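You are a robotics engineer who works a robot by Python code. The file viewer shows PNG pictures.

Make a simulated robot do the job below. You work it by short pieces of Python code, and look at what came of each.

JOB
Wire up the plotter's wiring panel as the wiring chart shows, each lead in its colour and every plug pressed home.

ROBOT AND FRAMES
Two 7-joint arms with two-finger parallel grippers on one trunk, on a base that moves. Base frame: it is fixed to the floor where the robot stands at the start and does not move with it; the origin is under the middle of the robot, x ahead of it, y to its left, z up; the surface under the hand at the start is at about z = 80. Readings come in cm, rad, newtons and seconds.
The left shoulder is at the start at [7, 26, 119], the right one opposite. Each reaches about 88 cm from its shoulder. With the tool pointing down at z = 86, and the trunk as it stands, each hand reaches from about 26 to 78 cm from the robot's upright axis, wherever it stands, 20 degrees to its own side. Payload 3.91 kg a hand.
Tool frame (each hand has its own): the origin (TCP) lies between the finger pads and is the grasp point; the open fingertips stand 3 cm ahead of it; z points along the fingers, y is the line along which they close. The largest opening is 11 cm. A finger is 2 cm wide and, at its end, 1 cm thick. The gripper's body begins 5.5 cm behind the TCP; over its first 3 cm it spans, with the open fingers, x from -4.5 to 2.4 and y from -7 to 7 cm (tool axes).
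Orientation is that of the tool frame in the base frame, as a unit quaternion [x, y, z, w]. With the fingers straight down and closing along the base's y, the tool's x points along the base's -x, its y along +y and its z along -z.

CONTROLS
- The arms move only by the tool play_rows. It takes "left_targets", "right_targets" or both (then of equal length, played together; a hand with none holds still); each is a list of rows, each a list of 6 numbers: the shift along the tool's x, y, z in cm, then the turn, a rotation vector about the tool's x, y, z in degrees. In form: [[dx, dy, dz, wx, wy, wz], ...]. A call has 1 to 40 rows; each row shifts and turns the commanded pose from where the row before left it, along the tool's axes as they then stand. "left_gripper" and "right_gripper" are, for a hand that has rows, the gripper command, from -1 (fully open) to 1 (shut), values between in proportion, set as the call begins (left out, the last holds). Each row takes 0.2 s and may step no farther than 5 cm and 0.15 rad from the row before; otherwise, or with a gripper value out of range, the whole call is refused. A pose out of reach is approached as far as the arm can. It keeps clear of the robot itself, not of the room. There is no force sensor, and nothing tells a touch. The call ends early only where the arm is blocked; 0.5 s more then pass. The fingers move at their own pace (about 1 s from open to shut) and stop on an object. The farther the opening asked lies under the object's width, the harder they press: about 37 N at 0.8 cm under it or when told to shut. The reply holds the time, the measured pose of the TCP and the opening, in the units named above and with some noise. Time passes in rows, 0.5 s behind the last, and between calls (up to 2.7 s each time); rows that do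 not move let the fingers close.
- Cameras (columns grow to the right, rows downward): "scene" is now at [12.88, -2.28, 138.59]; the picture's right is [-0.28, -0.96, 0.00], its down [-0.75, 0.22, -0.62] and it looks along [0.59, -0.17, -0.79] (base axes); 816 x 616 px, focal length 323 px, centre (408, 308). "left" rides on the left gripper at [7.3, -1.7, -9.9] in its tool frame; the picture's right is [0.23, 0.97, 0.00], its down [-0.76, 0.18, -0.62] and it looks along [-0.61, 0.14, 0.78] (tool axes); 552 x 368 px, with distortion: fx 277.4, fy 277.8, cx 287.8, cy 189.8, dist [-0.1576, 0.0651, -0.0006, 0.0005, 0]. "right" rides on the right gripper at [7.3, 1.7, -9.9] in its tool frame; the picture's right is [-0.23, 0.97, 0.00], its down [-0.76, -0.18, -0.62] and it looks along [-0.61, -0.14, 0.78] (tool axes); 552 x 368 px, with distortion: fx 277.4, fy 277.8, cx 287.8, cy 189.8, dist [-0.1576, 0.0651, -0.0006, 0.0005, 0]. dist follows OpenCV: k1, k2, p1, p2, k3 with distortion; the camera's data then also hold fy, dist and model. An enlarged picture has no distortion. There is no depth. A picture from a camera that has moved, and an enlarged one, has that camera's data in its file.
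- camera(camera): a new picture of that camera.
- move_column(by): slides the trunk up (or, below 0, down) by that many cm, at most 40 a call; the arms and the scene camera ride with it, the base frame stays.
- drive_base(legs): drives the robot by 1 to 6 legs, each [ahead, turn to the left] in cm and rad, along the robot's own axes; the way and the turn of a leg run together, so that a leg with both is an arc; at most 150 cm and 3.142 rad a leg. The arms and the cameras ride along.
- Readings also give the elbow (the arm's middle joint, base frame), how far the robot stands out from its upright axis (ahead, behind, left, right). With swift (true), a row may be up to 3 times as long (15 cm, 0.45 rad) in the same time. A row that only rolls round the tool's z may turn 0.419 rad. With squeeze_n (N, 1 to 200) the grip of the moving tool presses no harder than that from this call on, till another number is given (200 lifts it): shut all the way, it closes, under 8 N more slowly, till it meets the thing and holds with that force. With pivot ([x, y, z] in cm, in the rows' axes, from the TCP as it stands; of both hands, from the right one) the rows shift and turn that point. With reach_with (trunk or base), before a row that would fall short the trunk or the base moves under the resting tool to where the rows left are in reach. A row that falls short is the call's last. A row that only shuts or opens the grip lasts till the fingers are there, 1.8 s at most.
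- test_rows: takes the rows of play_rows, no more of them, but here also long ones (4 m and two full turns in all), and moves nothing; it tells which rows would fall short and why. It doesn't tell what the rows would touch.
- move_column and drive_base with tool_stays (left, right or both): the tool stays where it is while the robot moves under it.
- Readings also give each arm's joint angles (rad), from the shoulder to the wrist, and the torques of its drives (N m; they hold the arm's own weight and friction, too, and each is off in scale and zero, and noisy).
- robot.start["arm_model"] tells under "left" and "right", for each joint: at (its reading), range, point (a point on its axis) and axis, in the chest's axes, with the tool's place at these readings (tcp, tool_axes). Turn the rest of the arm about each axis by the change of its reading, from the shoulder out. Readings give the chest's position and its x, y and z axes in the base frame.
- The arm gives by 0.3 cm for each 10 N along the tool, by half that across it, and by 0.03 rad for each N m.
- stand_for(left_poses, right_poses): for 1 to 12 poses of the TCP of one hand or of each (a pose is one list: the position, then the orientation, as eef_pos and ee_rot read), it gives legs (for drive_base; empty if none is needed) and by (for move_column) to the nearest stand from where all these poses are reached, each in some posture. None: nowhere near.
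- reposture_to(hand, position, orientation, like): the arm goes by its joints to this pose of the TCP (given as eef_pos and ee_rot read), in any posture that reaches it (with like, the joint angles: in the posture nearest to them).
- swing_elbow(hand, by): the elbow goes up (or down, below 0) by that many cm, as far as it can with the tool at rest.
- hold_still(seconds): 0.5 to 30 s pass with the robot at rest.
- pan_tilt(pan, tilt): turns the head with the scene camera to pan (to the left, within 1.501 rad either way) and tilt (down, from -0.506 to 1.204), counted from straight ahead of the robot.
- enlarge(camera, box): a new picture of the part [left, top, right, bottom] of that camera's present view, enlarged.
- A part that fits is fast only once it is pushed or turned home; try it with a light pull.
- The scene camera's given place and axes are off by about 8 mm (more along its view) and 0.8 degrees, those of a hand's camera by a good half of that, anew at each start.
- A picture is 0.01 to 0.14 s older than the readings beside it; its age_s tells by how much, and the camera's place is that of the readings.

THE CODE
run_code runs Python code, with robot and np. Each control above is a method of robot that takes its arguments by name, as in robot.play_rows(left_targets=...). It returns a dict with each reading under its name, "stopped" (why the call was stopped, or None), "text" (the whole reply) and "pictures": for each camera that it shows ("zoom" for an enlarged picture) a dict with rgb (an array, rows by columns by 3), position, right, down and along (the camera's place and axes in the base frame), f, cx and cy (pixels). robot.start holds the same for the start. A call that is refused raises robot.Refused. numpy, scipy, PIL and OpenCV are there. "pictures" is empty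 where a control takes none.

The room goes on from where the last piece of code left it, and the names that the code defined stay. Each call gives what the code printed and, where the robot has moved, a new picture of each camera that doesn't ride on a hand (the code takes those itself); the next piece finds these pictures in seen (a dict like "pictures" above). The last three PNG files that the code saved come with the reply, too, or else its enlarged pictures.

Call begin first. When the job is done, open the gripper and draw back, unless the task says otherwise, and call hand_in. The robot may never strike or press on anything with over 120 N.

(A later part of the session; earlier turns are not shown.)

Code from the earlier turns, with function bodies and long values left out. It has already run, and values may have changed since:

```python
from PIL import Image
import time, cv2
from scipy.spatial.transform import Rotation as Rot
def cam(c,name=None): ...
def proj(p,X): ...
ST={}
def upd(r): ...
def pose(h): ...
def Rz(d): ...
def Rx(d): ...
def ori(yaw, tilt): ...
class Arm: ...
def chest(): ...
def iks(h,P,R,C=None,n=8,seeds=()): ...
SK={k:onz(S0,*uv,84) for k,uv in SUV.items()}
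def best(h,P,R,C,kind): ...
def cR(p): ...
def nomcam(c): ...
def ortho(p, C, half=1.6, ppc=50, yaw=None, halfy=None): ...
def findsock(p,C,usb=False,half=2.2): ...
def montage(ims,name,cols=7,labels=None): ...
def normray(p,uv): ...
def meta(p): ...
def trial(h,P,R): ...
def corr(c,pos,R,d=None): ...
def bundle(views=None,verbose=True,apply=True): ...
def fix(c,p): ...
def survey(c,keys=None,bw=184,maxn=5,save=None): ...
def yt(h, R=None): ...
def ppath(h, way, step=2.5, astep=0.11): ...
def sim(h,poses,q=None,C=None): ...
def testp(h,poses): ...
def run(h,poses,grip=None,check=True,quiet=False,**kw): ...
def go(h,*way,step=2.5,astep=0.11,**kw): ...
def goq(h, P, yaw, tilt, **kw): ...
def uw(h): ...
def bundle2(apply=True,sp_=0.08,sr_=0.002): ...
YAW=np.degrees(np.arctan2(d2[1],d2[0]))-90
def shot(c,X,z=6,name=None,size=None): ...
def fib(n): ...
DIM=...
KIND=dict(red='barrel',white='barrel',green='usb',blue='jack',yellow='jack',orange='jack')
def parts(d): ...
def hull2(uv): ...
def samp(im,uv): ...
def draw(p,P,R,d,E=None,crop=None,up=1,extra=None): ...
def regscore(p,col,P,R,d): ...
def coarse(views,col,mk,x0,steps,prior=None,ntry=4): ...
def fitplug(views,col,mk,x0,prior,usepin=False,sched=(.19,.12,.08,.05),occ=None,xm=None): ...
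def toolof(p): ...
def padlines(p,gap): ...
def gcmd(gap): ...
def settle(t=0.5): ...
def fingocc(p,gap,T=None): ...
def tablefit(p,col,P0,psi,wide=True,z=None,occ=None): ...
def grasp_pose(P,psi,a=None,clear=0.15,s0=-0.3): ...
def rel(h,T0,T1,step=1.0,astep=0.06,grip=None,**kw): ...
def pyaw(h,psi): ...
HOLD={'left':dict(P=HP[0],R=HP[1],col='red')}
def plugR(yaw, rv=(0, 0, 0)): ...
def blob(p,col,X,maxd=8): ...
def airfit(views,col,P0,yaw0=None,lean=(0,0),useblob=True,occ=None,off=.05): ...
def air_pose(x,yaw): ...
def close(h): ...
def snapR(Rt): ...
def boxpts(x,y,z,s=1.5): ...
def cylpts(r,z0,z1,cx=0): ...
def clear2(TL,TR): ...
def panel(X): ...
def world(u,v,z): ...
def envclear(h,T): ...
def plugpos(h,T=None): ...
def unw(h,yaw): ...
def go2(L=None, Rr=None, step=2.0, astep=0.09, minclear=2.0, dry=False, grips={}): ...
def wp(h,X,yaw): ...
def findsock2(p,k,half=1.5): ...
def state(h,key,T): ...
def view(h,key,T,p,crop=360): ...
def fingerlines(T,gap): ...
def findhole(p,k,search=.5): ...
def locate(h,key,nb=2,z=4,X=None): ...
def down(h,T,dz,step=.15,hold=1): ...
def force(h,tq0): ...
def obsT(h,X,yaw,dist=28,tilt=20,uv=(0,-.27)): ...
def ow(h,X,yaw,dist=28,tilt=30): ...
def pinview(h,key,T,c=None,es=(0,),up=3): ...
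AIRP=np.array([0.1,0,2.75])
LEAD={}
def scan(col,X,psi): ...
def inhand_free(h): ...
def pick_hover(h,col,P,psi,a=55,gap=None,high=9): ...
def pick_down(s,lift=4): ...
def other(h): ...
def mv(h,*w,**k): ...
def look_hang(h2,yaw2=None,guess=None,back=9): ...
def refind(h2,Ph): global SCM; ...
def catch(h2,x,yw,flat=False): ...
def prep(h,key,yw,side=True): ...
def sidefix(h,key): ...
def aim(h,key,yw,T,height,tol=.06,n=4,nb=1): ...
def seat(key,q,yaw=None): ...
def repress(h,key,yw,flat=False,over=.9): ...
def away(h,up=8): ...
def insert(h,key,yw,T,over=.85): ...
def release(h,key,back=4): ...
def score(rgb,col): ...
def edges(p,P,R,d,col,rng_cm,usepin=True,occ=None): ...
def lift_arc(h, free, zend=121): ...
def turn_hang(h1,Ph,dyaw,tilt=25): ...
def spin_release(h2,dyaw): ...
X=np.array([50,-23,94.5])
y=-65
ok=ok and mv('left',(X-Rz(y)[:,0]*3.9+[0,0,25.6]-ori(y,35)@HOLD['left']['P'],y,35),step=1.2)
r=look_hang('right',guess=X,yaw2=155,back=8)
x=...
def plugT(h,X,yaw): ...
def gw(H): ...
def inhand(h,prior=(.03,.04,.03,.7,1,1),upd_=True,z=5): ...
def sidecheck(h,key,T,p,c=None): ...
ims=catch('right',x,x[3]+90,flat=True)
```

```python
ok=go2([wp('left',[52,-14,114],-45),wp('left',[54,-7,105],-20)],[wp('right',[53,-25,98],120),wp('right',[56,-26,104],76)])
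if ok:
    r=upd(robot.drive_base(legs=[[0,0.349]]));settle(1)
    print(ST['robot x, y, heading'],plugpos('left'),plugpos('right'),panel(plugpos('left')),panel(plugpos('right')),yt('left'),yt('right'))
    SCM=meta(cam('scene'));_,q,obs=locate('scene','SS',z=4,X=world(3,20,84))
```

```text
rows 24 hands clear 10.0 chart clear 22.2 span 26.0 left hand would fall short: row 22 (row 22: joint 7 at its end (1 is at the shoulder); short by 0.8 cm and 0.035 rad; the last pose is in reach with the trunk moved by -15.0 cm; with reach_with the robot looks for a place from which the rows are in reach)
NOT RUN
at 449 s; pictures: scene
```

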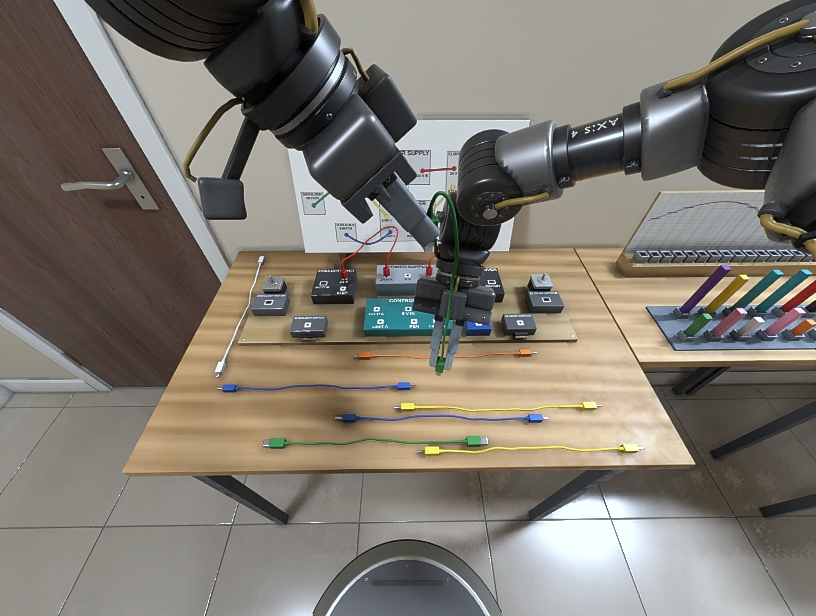

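```python
ok=go2([wp('left',[53,-14,114],-55),wp('left',[60,-6,105],-35)],[wp('right',[53,-25,98],120),wp('right',[60,-25,104],76)])
if ok:
    r=upd(robot.drive_base(legs=[[0,0.349]]));settle(1)
    print(ST['robot x, y, heading'],plugpos('left'),plugpos('right'),panel(plugpos('left')),panel(plugpos('right')),yt('left'),yt('right'))
    SCM=meta(cam('scene'));_,q,obs=locate('scene','SS',z=4,X=world(3,20,84))
    Image.fromarray(q['rgb']).save('a.png')
```

```text
rows 24 hands clear 10.0 chart clear 22.2 span 26.0 
[7.3, -21.25, 0.45] [ 51.546  10.88  106.237] [ 58.165  -6.953 105.131] [-15.62   28.411  22.467] [-10.959   9.969  21.361] (np.float64(-15.15416830734273), np.float64(35.150546890784916)) (np.float64(96.09544167241779), np.float64(35.187690890142186))
   locate scene ['SM', 'SS', 'SD_M', 'SD_ST', 'P_5', 'C_SA', 'C_5', 'C_LA', 'C_PEN'] d [ 0.05 -0.02 -0.03] res 0.8 sd [0.04 0.04 0.04]
at 458 s; pictures: scene, a.png
```

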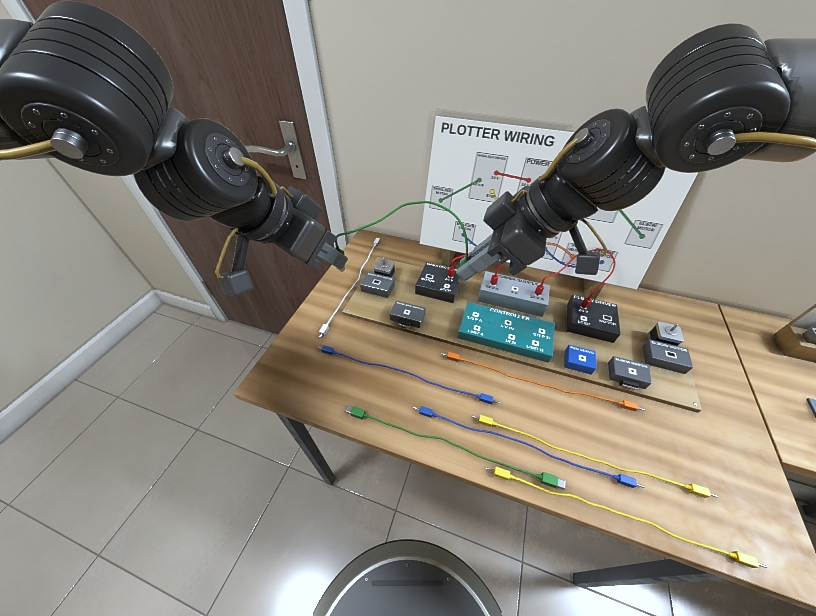

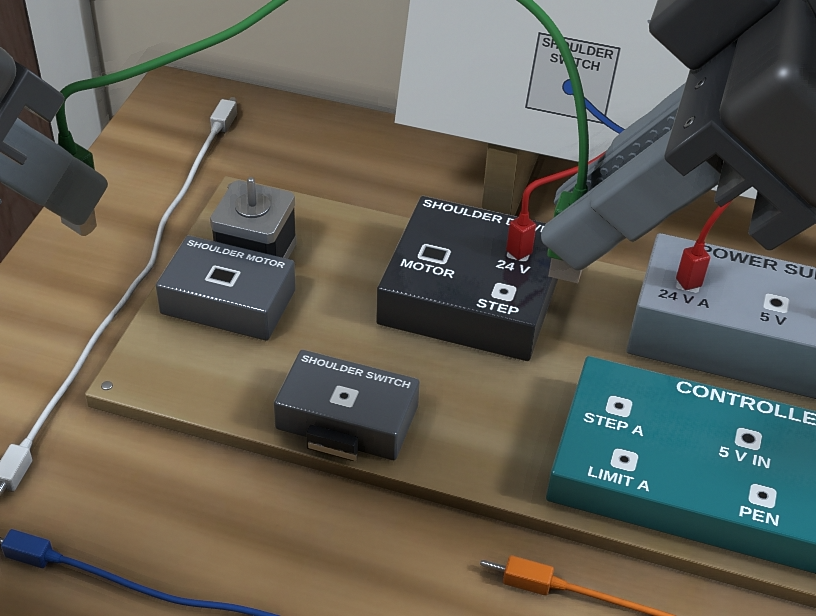

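```python
h,key,yw='left','SM',YAW
ok=go2([wp(h,SK[key]+[0,0,10],yw-5),wp(h,SK[key]+[0,0,5],yw)],[wp('right',world(-5,13,99),96),wp('right',world(-5,14,96),96)])
def prep(h,key,yw,side=True):
    Lp=DIM[KIND[HOLD[h]['col']]]['Lp']
    ok=mv(h,wp(h,SK[key]+[0,0,Lp+1.4],yw),step=1.5)
    if not ok: return None,[]
    settle();im0,_=inhand(h,z=6);T,p,obs=locate(h,key);s=state(h,key,T);print('   ',s[0].round(2),s[1].round(2),round(s[2],1))
    ims=[view(h,key,T,p)]
    if side:
        e,im,info=sidecheck(h,key,T,p);ims.append(im)
        if info['n']>=18 and info['inl']>.75 and np.linalg.norm(e)<.25: HOLD[h]['P']=HOLD[h]['P']+T[1].T@e;print('   applied')
    return T,ims
if ok: T,ims=prep(h,key,yw);montage(ims,'a.png')
```

```text
rows 18 hands clear 9.6 chart clear 17.7 span 20.7 
   rows 2 hands clear 9.6 chart clear 18.0 span 21.4 
   inhand left d [ 0.   -0.01  0.01  0.07 -0.    0.15] P [-0.401 -0.007  2.77 ] dir [0.575 0.011 0.818] pitch 54.9 50 0.9
   locate left ['SM', 'SD_M', 'SD_ST'] d [ 0.01 -0.11 -0.15] res 0.4 sd [0.02 0.03 0.03]
    [0.07 0.15 2.64] [0.07 0.16 1.34] 0.6
   locate right ['SM', 'SD_M', 'SD_ST'] d [-0.01 -0.01  0.01] res 0.5 sd [0.04 0.02 0.04]
   side: along ray 0.14, across -0.02 30 0.87 sd [0.01 0.01]
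   applied
at 463 s; pictures: scene, a.png
```

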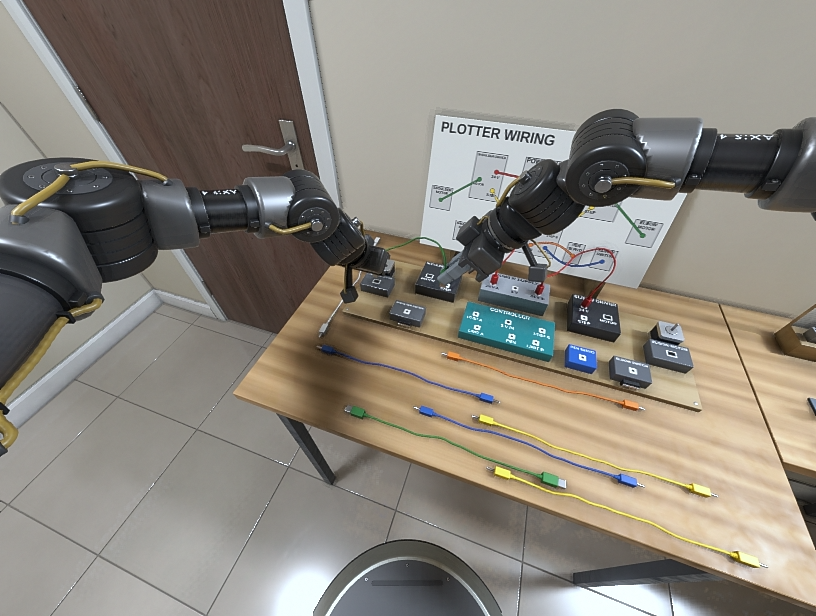

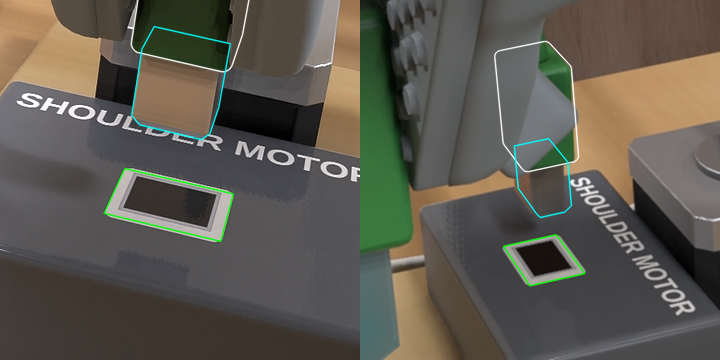

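```python
T,p,obs=locate(h,key)
ok,T,ims=insert(h,key,yw,T);print(ok)
T,p,obs=locate(h,key);e,im,info=sidecheck(h,key,T,p);montage(ims+[im],'a.png')
```

```text
locate left ['SM', 'SD_M', 'SD_ST'] d [ 0.01 -0.11 -0.15] res 0.3 sd [0.02 0.03 0.03]
   locate left ['SM', 'SD_M', 'SD_ST'] d [-0.03  0.07 -0.11] res 0.2 sd [0.02 0.03 0.03]
   face [-0.08  0.    1.94] tip [-0.09  0.    0.64] lean 0.3
   locate left ['SM', 'SD_M', 'SD_ST'] d [-0.02 -0.11  0.07] res 0.3 sd [0.02 0.03 0.03]
   face [-0.04  0.02  2.01] tip [-0.04  0.02  0.71] lean 0.2
   locate left ['SD_M', 'SD_ST'] d [-0.05 -0.02 -0.1 ] res 0.2 sd [0.04 0.03 0.03]
   stage1 [0.08 0.04 0.77] [ 0.08  0.04 -0.53] [ 5.5 -0.6  0.3]
   locate left ['SD_M', 'SD_ST'] d [-0.02  0.03 -0.03] res 0.1 sd [0.04 0.03 0.03]
   stage2 [ 0.07 -0.01  0.02] lean 0.9 [6.6 0.8 6.9]
   locate left ['SD_M'] d [ 0.01 -0.03  0.07] res 0.1 sd [0.07 0.04 0.04]
   more   [0.08 0.   0.01] [ 8.3  0.3 10. ]
   inhand left d [ 0.    0.01 -0.    0.07 -0.04 -0.05] P [-0.475  0.013  2.889] dir [0.576 0.01  0.817] pitch 54.8 54 0.85
   after in-hand refit [0.08 0.   0.01]
True
   locate left ['SD_M', 'SD_ST'] d [-0.02  0.02 -0.03] res 0.2 sd [0.04 0.03 0.03]
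   locate right ['SD_M', 'SD_ST'] d [0.04 0.   0.01] res 0.2 sd [0.04 0.04 0.05]
   side: along ray -0.07, across 0.01 33 0.88 sd [0.01 0.01]
at 473 s; pictures: scene, a.png
```

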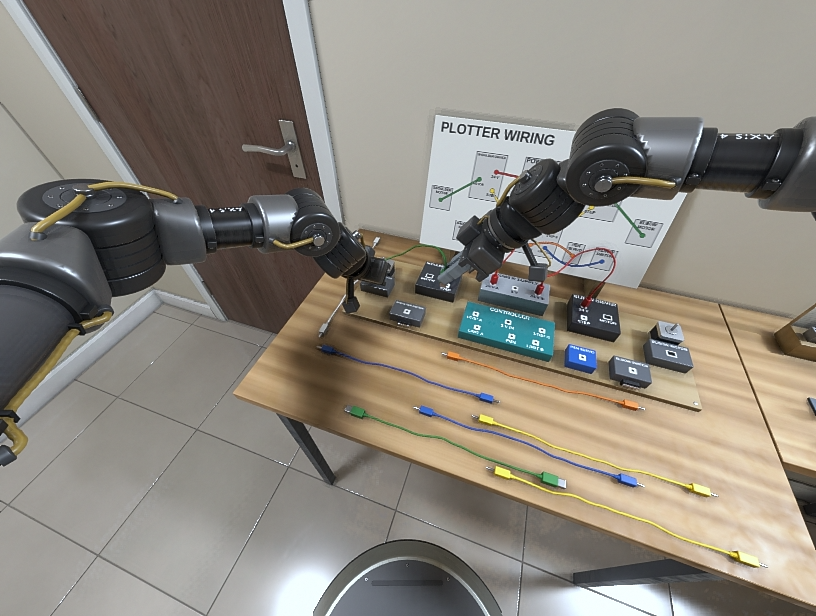

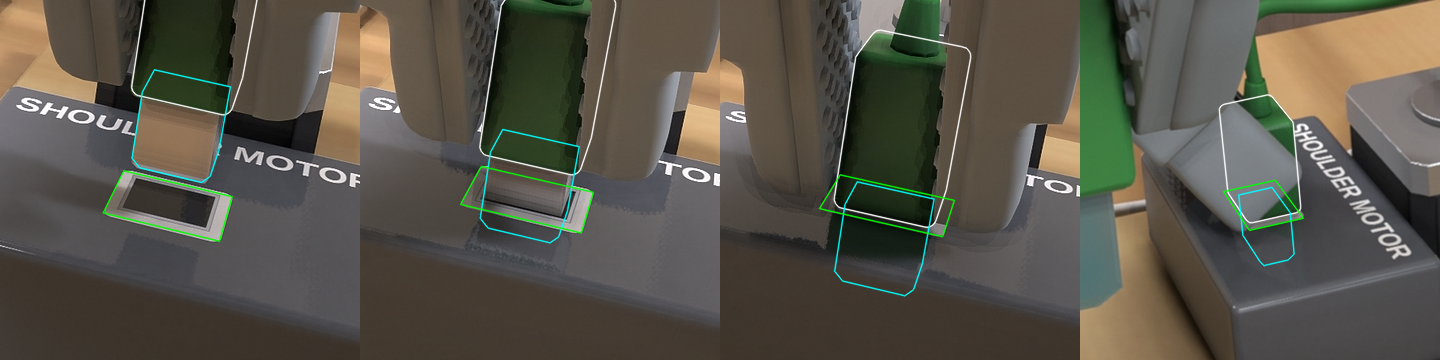

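```python
release(h,key);away('left',7)
h,key,yw='right','SD_M',YAW+90
ok=go2([(world(-11,30,97),-15,35)],[wp(h,world(0,17,97),yw)],grips={'left':gcmd(9)})
ok=ok and mv(h,wp(h,SK[key]+[0,0,8],yw))
if ok: T,ims=prep(h,key,yw);montage(ims,'a.png');shot('scene',world(7,18,89),3.5,'b.png')
```

```text
rows 7 hands clear 9.6 chart clear 20.9 span 0.0 
   rows 7 hands clear 9.4 chart clear 12.8 span 0.0 
   rows 7 hands clear 10.2 chart clear 4.5 span 0.0 
   rows 6 hands clear 13.2 chart clear 4.0 span 0.0 
   inhand right d [ 0.    0.01  0.   -0.    0.07 -0.01] P [ 0.031 -0.028  2.837] dir [ 0.58  -0.002  0.815] pitch 54.6 49 0.86
   locate right ['SD_M', 'SD_ST', 'SS'] d [ 0.01  0.08 -0.05] res 0.3 sd [0.02 0.02 0.02]
    [-0.12 -0.03  2.64] [-0.12 -0.04  1.34] 0.6
   locate left ['SD_M', 'SD_ST', 'SS'] d [ 0.07 -0.04 -0.02] res 0.4 sd [0.03 0.03 0.05]
   side: along ray -0.06, across -0.01 59 1.0 sd [0.01 0.01]
   applied
at 484 s; pictures: scene, a.png, b.png
```

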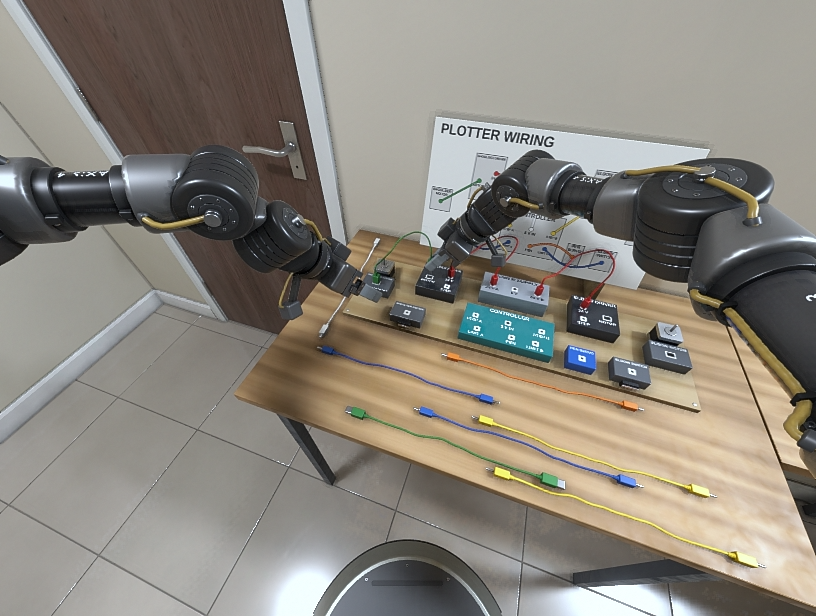

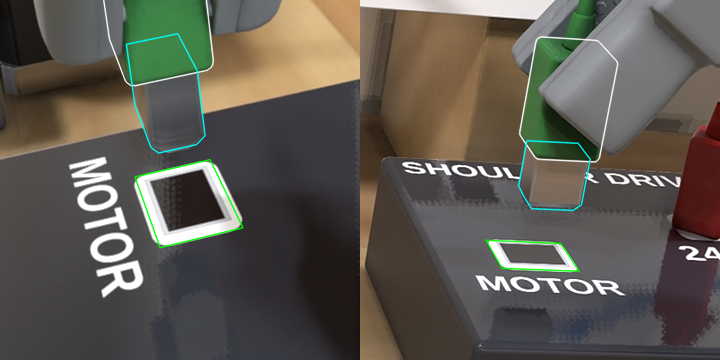

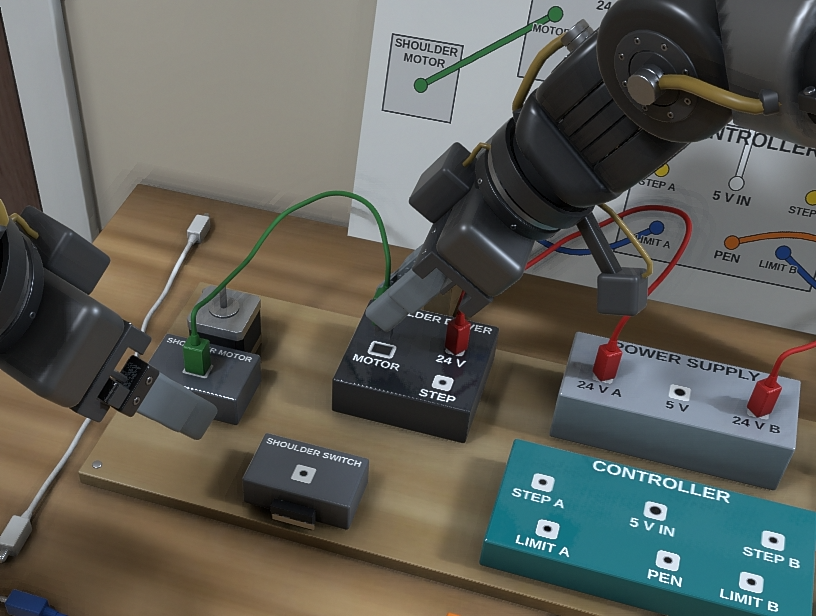

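```python
T,p,obs=locate(h,key)
ok,T,ims=insert(h,key,yw,T);print(ok)
T,p,obs=locate(h,key);e,im,info=sidecheck(h,key,T,p);montage(ims+[im],'a.png')
```

```text
locate right ['SD_M', 'SD_ST', 'SS'] d [ 0.01  0.08 -0.05] res 0.3 sd [0.02 0.02 0.02]
   locate right ['SD_M', 'SD_ST'] d [-0.01  0.06  0.07] res 0.1 sd [0.02 0.03 0.04]
   face [0.02 0.05 1.92] tip [0.01 0.06 0.62] lean 0.5
   locate right ['SD_ST', 'SS'] d [-0.04 -0.    0.02] res 0.0 sd [0.02 0.02 0.03]
   stage1 [-0.    0.    0.86] [-0.01  0.01 -0.44] [-0.3 -0.9  4.8]
   locate right ['SD_ST', 'SS'] d [ 0.11 -0.05  0.03] res 0.3 sd [0.02 0.03 0.03]
   stage2 [-0.01 -0.01  0.02] lean 0.8 [ 0.4 -1.3 13. ]
   locate right ['SD_ST', 'SS'] d [-0.01 -0.05 -0.03] res 0.3 sd [0.02 0.03 0.03]
   more   [-0.   -0.02  0.01] [-1.1 -2.7 17.9]
   inhand right d [ 0.01  0.    0.01  0.09  0.03 -0.17] P [ 0.048 -0.018  2.785] dir [ 0.581 -0.004  0.814] pitch 54.5 54 0.81
   after in-hand refit [-0.   -0.01  0.02]
True
   locate right ['SD_ST', 'SS'] d [ 0.14  0.03 -0.05] res 0.2 sd [0.02 0.03 0.03]
   locate left ['SD_ST', 'SS'] d [-0.06 -0.    0.01] res 0.3 sd [0.04 0.03 0.05]
   side: along ray -0.05, across -0.01 59 0.86 sd [0.01 0.01]
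at 493 s; pictures: scene, a.png
```

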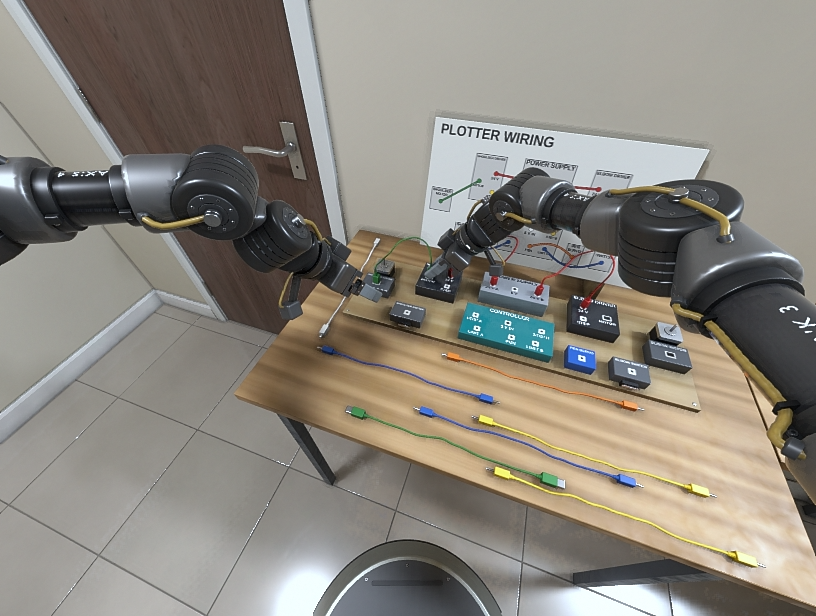

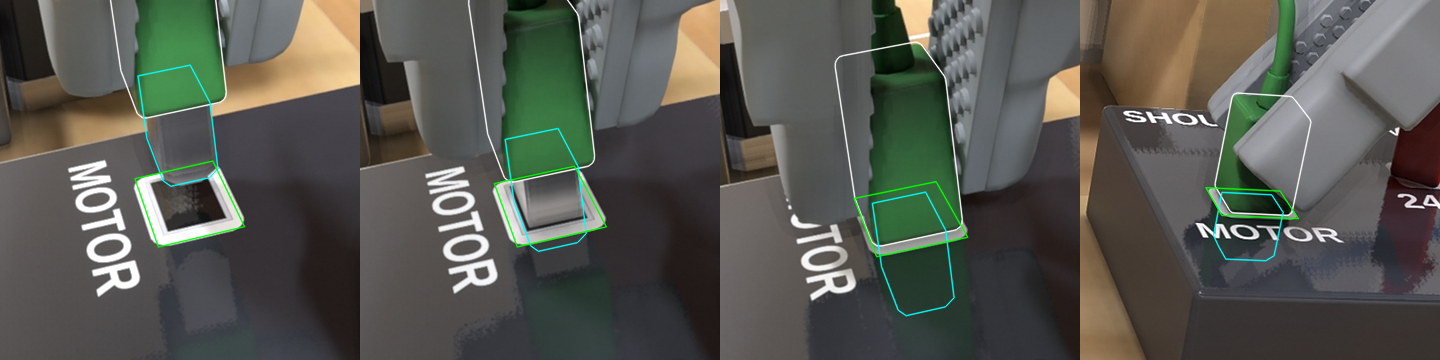

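```python
q=shot('left',SK[key]+[0,0,1],6);u,v=proj(q,SK[key]+[0,0,1])[0].astype(int)
im=cv2.resize(q['rgb'][v-100:v+100,u-120:u+120],None,fx=3,fy=3,interpolation=cv2.INTER_CUBIC)[::-1,::-1]
Image.fromarray((np.clip(im/255.,0,1)**.6*255).astype(np.uint8)).save('a.png')
```

```text
at 493 s; pictures: a.png
```

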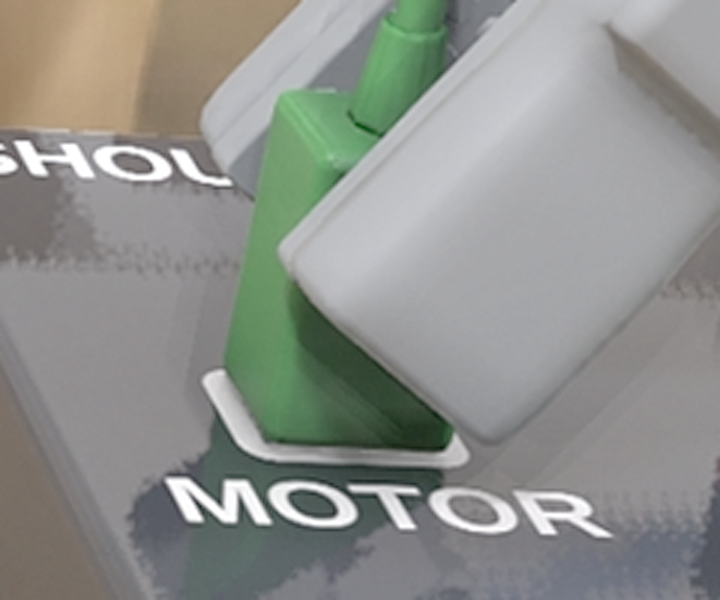

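```python
release(h,key);P,R=pose(h)
ok=mv(h,(P+Rz(YAW)@[-1,-1,5],uw(h),35),(world(-8,10,104),uw(h),30))
ok=ok and go2([(world(-22,40,106),-70,10)],[(world(-18,-8,106),-270,10)])
if ok:
    upd(robot.drive_base(legs=[[0,-0.343]]));settle(1);print(ST['robot x, y, heading'])
def seats(groups,name='a.png'):
    global SCM
    SCM=meta(cam('scene'));ims=[];lab=[]
    for ks in groups:
        X=np.mean([SK[k] for k in ks],0)+[-2,0,0];_,q,obs=locate('scene',ks[0],z=5,X=X)
        for k in ks: ims.append(seat(k,q));lab.append(k)
    montage(ims,name,cols=6,labels=lab)
seats([['SM','SD_M','SD_24'],['P_A','P_B','ED_24']])
```

```text
rows 16 hands clear 11.1 chart clear 4.1 span 0.0 
   rows 14 hands clear 11.9 chart clear 21.3 span 0.0 
[7.78, -21.93, 0.111]
   locate scene ['SS', 'SD_ST', 'C_SA', 'C_LA'] d [-0.01 -0.01  0.01] res 0.2 sd [0.05 0.06 0.05]
  seat SM gap 0.023 yaw 7 side -0.04 92 1.0
  seat SD_M gap 0.063 yaw 186 side -0.03 91 1.0
  seat SD_24 gap 0.031 yaw -28 side -0.03 79 0.96
   locate scene ['P_5', 'C_SA', 'C_5', 'C_SB', 'C_LA', 'C_PEN', 'C_LB', 'ED_ST', 'ED_M', 'PS'] d [-0.   -0.   -0.01] res 0.8 sd [0.03 0.05 0.04]
  seat P_A gap 0.048 yaw 40 side -0.02 79 0.92
  seat P_B gap 0.031 yaw -36 side -0.01 79 0.96
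  seat ED_24 gap 0.042 yaw 50 side -0.05 80 0.94
at 506 s; pictures: scene, a.png
```

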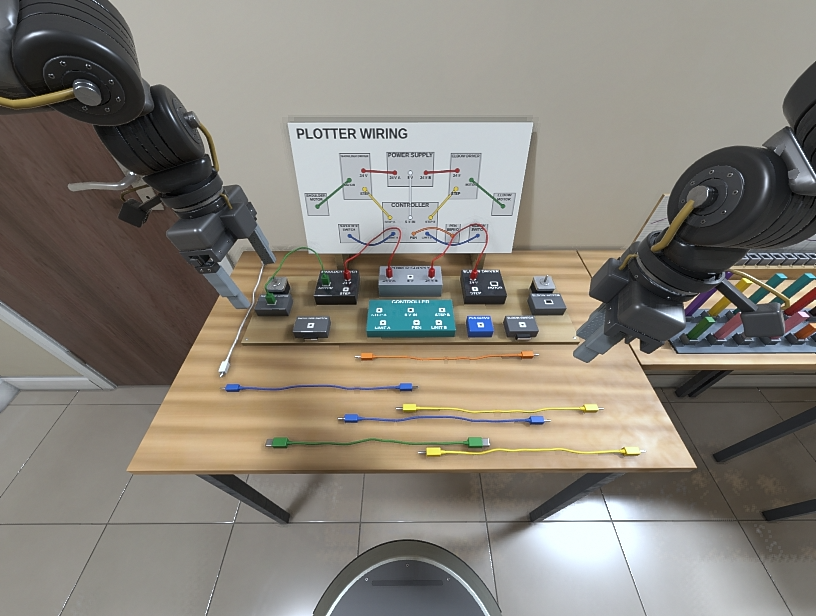

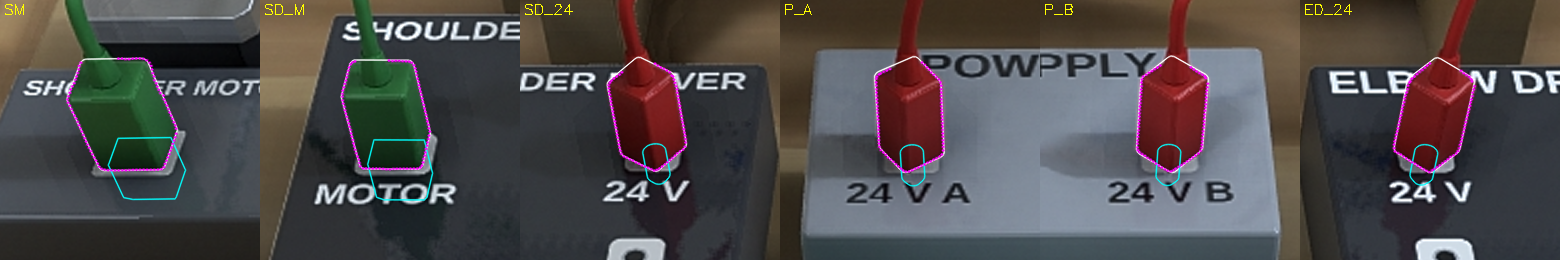

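```python
go2([(world(-10,44,112),-70,10)],[(world(-20,-8,104),-180,-15)])
mv('right',(world(-26,10,98),-84,-50))
s=pick_hover('right','green',*LEAD['g2']['ends'][0])
q=shot('right',s['P'],2.5);montage([s['ims'][0],q['rgb']],'a.png')
```

```text
rows 24 hands clear 37.1 chart clear 24.3 span 0.0 
   rows 22 hands clear 30.6 chart clear 33.2 span 0.0 
   rows 9 hands clear 25.0 chart clear 38.4 span 0.0 
   rows 7 hands clear 25.4 chart clear 38.8 span 0.0 
   hover fit [40.095  3.878 80.665] 96.4 91 0.95
at 520 s; pictures: scene, a.png
```

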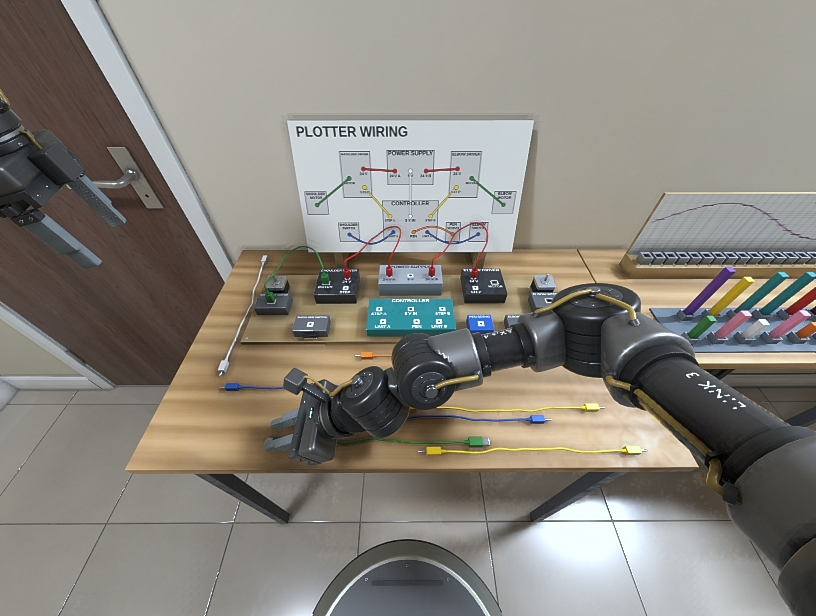

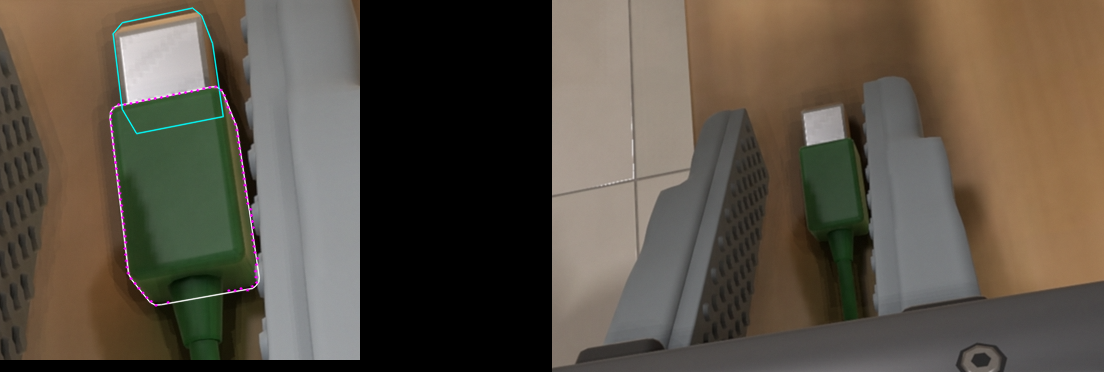

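```python
ims=pick_down(s);montage(ims,'a.png')
ok=lift_arc('right',LEAD['g2']['ends'][1][0]);print(ok)
```

```text
fit [40.188  3.865 80.665] 96.1 87 0.85 off [ 0.01 -0.03  0.57] reading z off 0.59
   fit [39.971  3.97  80.665] 95.9 79 0.87 off [-0.02  0.02  0.04] reading z off -0.02
gap 1.39
   inhand right d [ 0.26 -0.03 -0.    0.1   0.02 -0.11] P [-0.537 -0.069  3.168] dir [ 0.579 -0.002  0.816] pitch 54.6 53 0.91
   size-based minus prior depth 0.16 -> [-0.463 -0.048  3.041]
   rows 32 hands clear 26.9 chart clear 38.9 span 0.0 
True
at 535 s; pictures: scene, a.png
```

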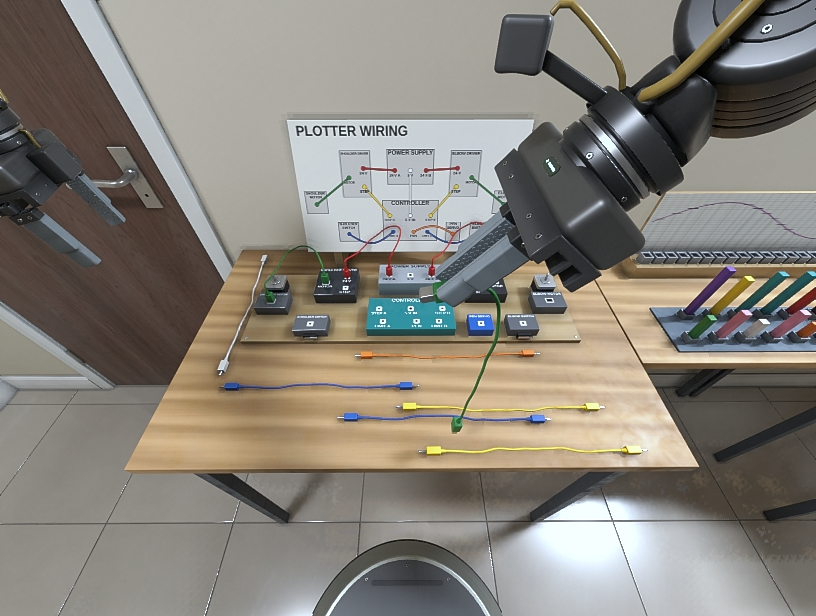

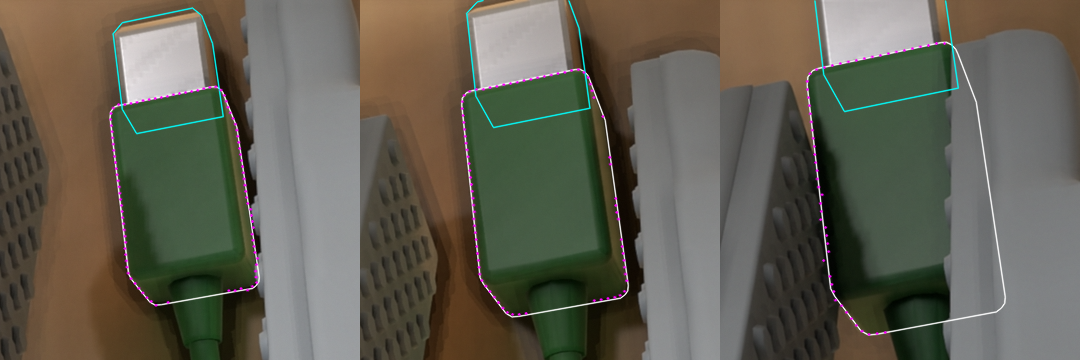

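```python
def hang_wp(h,X,y): return (np.array(X)-Rz(y)[:,0]*3.9+[0,0,25.6]-ori(y,35)@HOLD[h]['P'],unw(h,y),35)
X=world(-20.5,4,94.5)
ok=mv('right',(world(-19,-6,121),-180,-10),hang_wp('right',X,77))
r=ok and look_hang('left',guess=X,yaw2=-142,back=8)
if r: x,ims=r;montage(ims,'a.png')
```

```text
rows 46 hands clear 36.7 chart clear 40.2 span 0.0 
   rows 22 hands clear 17.7 chart clear 16.8 span 0.0 
   blob [ 48.483 -14.241  94.352] [0.02 0.02] guess [ 49.322 -13.914  94.5  ]
   air [ 48.541 -14.213  94.186] yaw/lean [97.8  0.2 -0. ] off [-0.003 -0.004 -0.011] 177 1.0 sd [0.04 0.04 0.02 0.54 0.35 0.53]
at 554 s; pictures: scene, a.png
```

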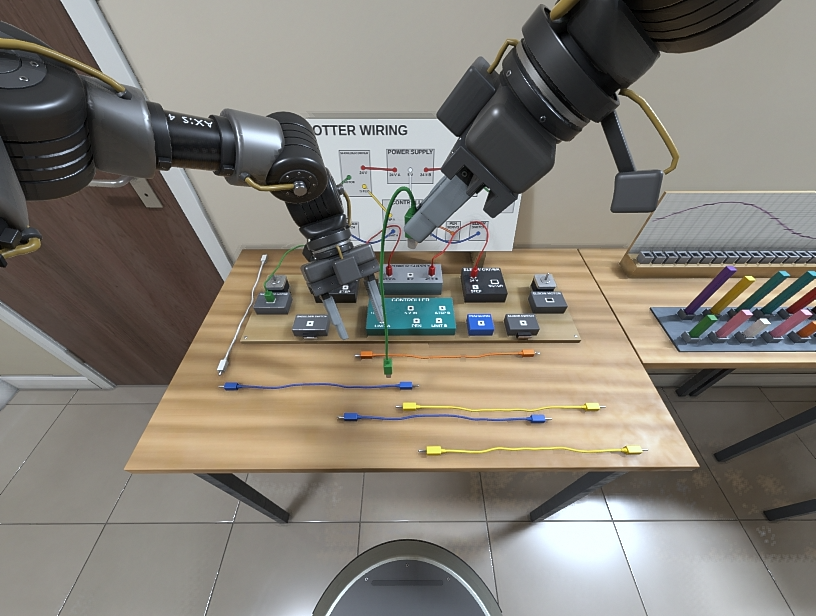

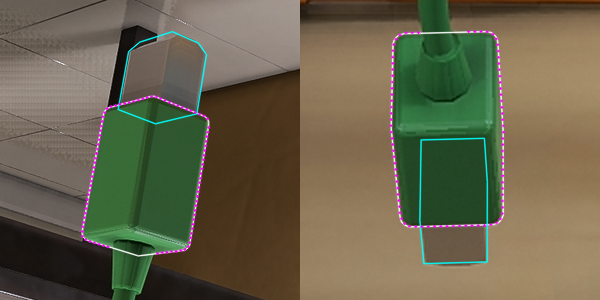

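```python
ims=catch('left',x,x[3]-270,flat=True);montage(ims,'a.png')
ok=HOLD['left'] and go2([wp('left',world(-18,7.4,98),-108),wp('left',world(-11,8.2,104),-64)],[wp('right',world(-16.9,-3.5,114),67),wp('right',world(-9,-10.7,105),47)])
if ok:
    r=upd(robot.drive_base(legs=[[0,-0.349]]));settle(1)
    print(ST['robot x, y, heading'],panel(plugpos('left')),panel(plugpos('right')),yt('left'),yt('right'))
```

```text
rows 8 hands clear 12.5 chart clear 16.7 span 0.0 
   air [ 48.579 -14.281  94.17 ] yaw/lean [-82.5   0.    0.3] off [-0.015  0.055 -0.036] 172 1.0 sd [0.06 0.02 0.02 0.38 0.28 0.78]
   air [ 48.518 -14.263  94.148] yaw/lean [-82.1  -0.5   2.4] off [] 90 1.0 sd [0.07 0.02 0.03 0.57 0.61 2.59]
   in tool [0.228 0.098 2.724]
gap 1.18
   inhand left d [ 0.1   0.04  0.06 -0.04 -0.02  0.31] P [0.124 0.049 2.775] dir [0.569 0.005 0.822] pitch 55.3 56 0.71
   size-based minus prior depth 0.00 -> [0.176 0.037 2.69 ]
   rows 26 hands clear 8.5 chart clear 22.2 span 25.7 
[7.41, -21.3, -0.246] [-11.534  -9.937  21.401] [-16.482 -28.542  22.311] (np.float64(-84.02650254506199), np.float64(35.20503826670482)) (np.float64(26.936058413672555), np.float64(34.61758709200675))
at 571 s; pictures: scene, a.png
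```

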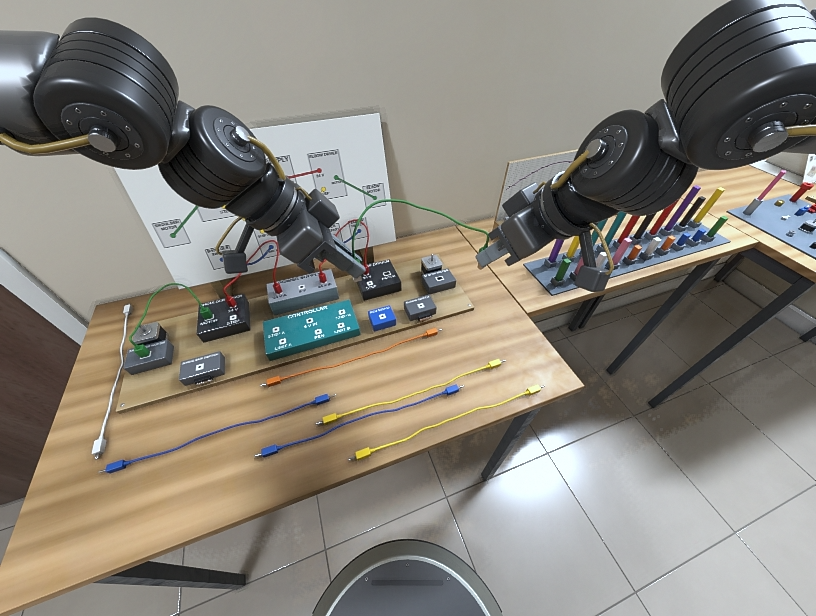

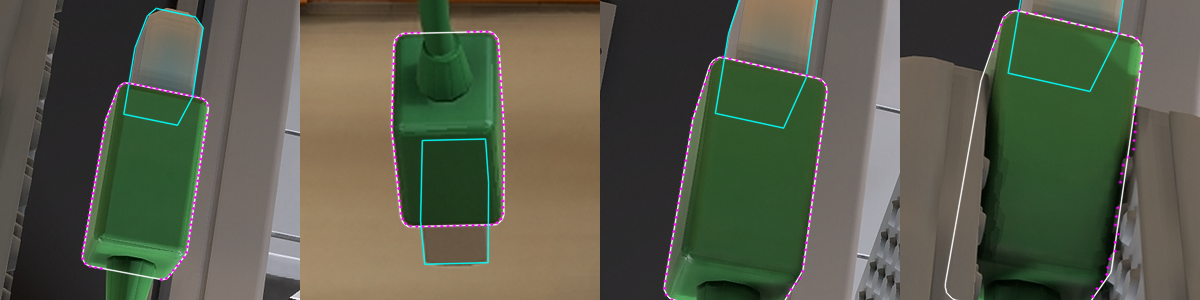

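```python
h,key,yw='right','EM',YAW
ok=go2([wp('left',world(-5,-12,99),-84),wp('left',world(-6,-13,96),-84)],[wp(h,SK[key]+[0,0,10],yw+5),wp(h,SK[key]+[0,0,5],yw)])
if ok: T,ims=prep(h,key,yw);montage(ims,'a.png')
```

```text
rows 18 hands clear 10.3 chart clear 18.0 span 21.6 
   rows 2 hands clear 10.3 chart clear 18.3 span 22.3 
   inhand right d [ 0.    0.01  0.01  0.08  0.02 -0.06] P [-0.473 -0.042  3.04 ] dir [ 0.58  -0.003  0.815] pitch 54.6 53 0.87
   locate right ['EM', 'ED_ST', 'ED_M'] d [-0.03 -0.   -0.04] res 0.4 sd [0.02 0.03 0.03]
    [-0.11  0.02  2.73] [-0.12  0.01  1.43] 0.4
   locate left ['EM', 'ES'] d [-0.01 -0.08 -0.03] res 0.5 sd [0.04 0.05 0.05]
   side: along ray -0.13, across 0.01 37 1.0 sd [0.01 0.01]
   applied
at 577 s; pictures: scene, a.png
```

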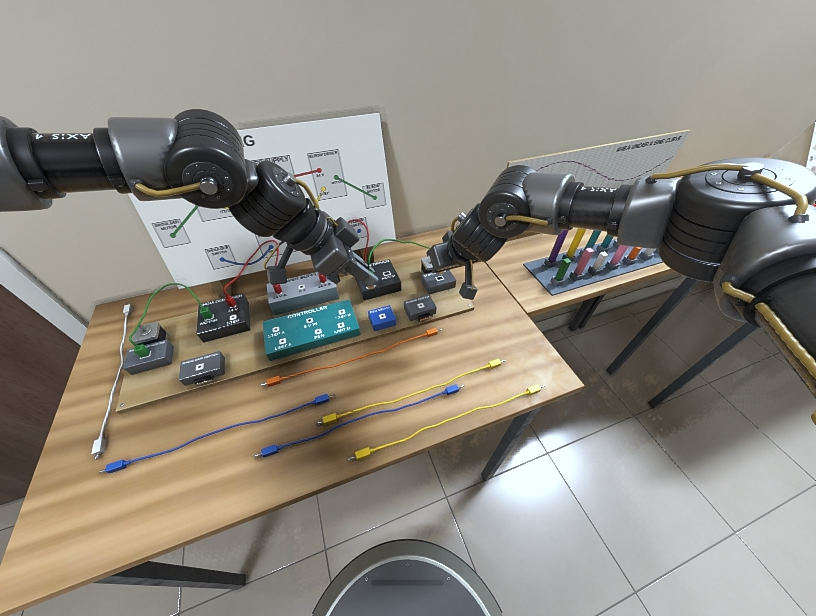

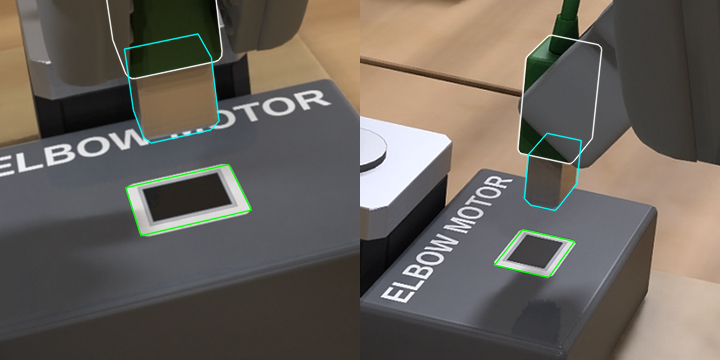

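```python
T,p,obs=locate(h,key)
ok,T,ims=insert(h,key,yw,T);print(ok)
if ok:
    release(h,key);away(h,7)
    h,key,yw='left','ED_M',YAW-90
    ok=go2([wp(h,world(0,-17,97),yw)],[(world(-11,-30,97),unw('right',27),35)],grips={'right':gcmd(9)})
    ok=ok and mv(h,wp(h,SK[key]+[0,0,8],yw))
    if ok: T,im=prep(h,key,yw);ims=ims[1:]+im;shot('scene',world(7,-18,89),3.5,'b.png')
montage(ims,'a.png')
```

```text
locate right ['EM', 'ED_ST', 'ED_M'] d [-0.03 -0.   -0.04] res 0.3 sd [0.02 0.03 0.03]
   locate right ['EM', 'ED_ST', 'ED_M'] d [0.03 0.05 0.03] res 0.5 sd [0.02 0.03 0.03]
   face [ 0.01 -0.03  1.94] tip [-0.   -0.04  0.64] lean 0.3
   locate right ['ED_M', 'ED_ST'] d [0.08 0.05 0.05] res 0.5 sd [0.04 0.03 0.03]
   stage1 [0.02 0.   0.73] [ 0.01 -0.   -0.57] [-0.9 -0.5  3.4]
   locate right ['ED_M', 'ED_ST'] d [-0.    0.08 -0.01] res 0.2 sd [0.04 0.03 0.03]
   stage2 [-0.01 -0.01  0.04] lean 1.0 [-2.5 -2.2 16.4]
   locate right ['ED_M', 'ED_ST'] d [-0.02 -0.03 -0.01] res 0.3 sd [0.04 0.03 0.03]
   more   [0.02 0.01 0.01] [-2.9 -2.6 19.7]
   inhand right d [ 0.    0.01  0.01  0.16  0.01 -0.3 ] P [-0.417 -0.015  2.93 ] dir [ 0.582 -0.008  0.813] pitch 54.4 54 0.93
   after in-hand refit [0.02 0.01 0.01]
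True
   rows 7 hands clear 10.5 chart clear 20.8 span 0.0 
   rows 7 hands clear 9.3 chart clear 12.8 span 0.0 
   rows 7 hands clear 10.0 chart clear 4.5 span 0.0 
   rows 6 hands clear 12.9 chart clear 4.0 span 0.0 
   inhand left d [ 0.   -0.01  0.01  0.03 -0.05  0.21] P [0.165 0.032 2.687] dir [0.57  0.009 0.822] pitch 55.3 55 0.75
   locate left ['ES'] d [-0.01  0.02 -0.02] res 0.0 sd [0.04 0.07 0.05]
    [ 0.02 -0.1   2.68] [ 0.03 -0.1   1.38] 0.6
   locate right ['ED_M', 'PS', 'ES'] d [-0.07  0.02  0.07] res 0.5 sd [0.02 0.03 0.03]
   side: along ray -0.03, across -0.02 46 0.91 sd [0.01 0.01]
   applied
at 597 s; pictures: scene, b.png, a.png
```

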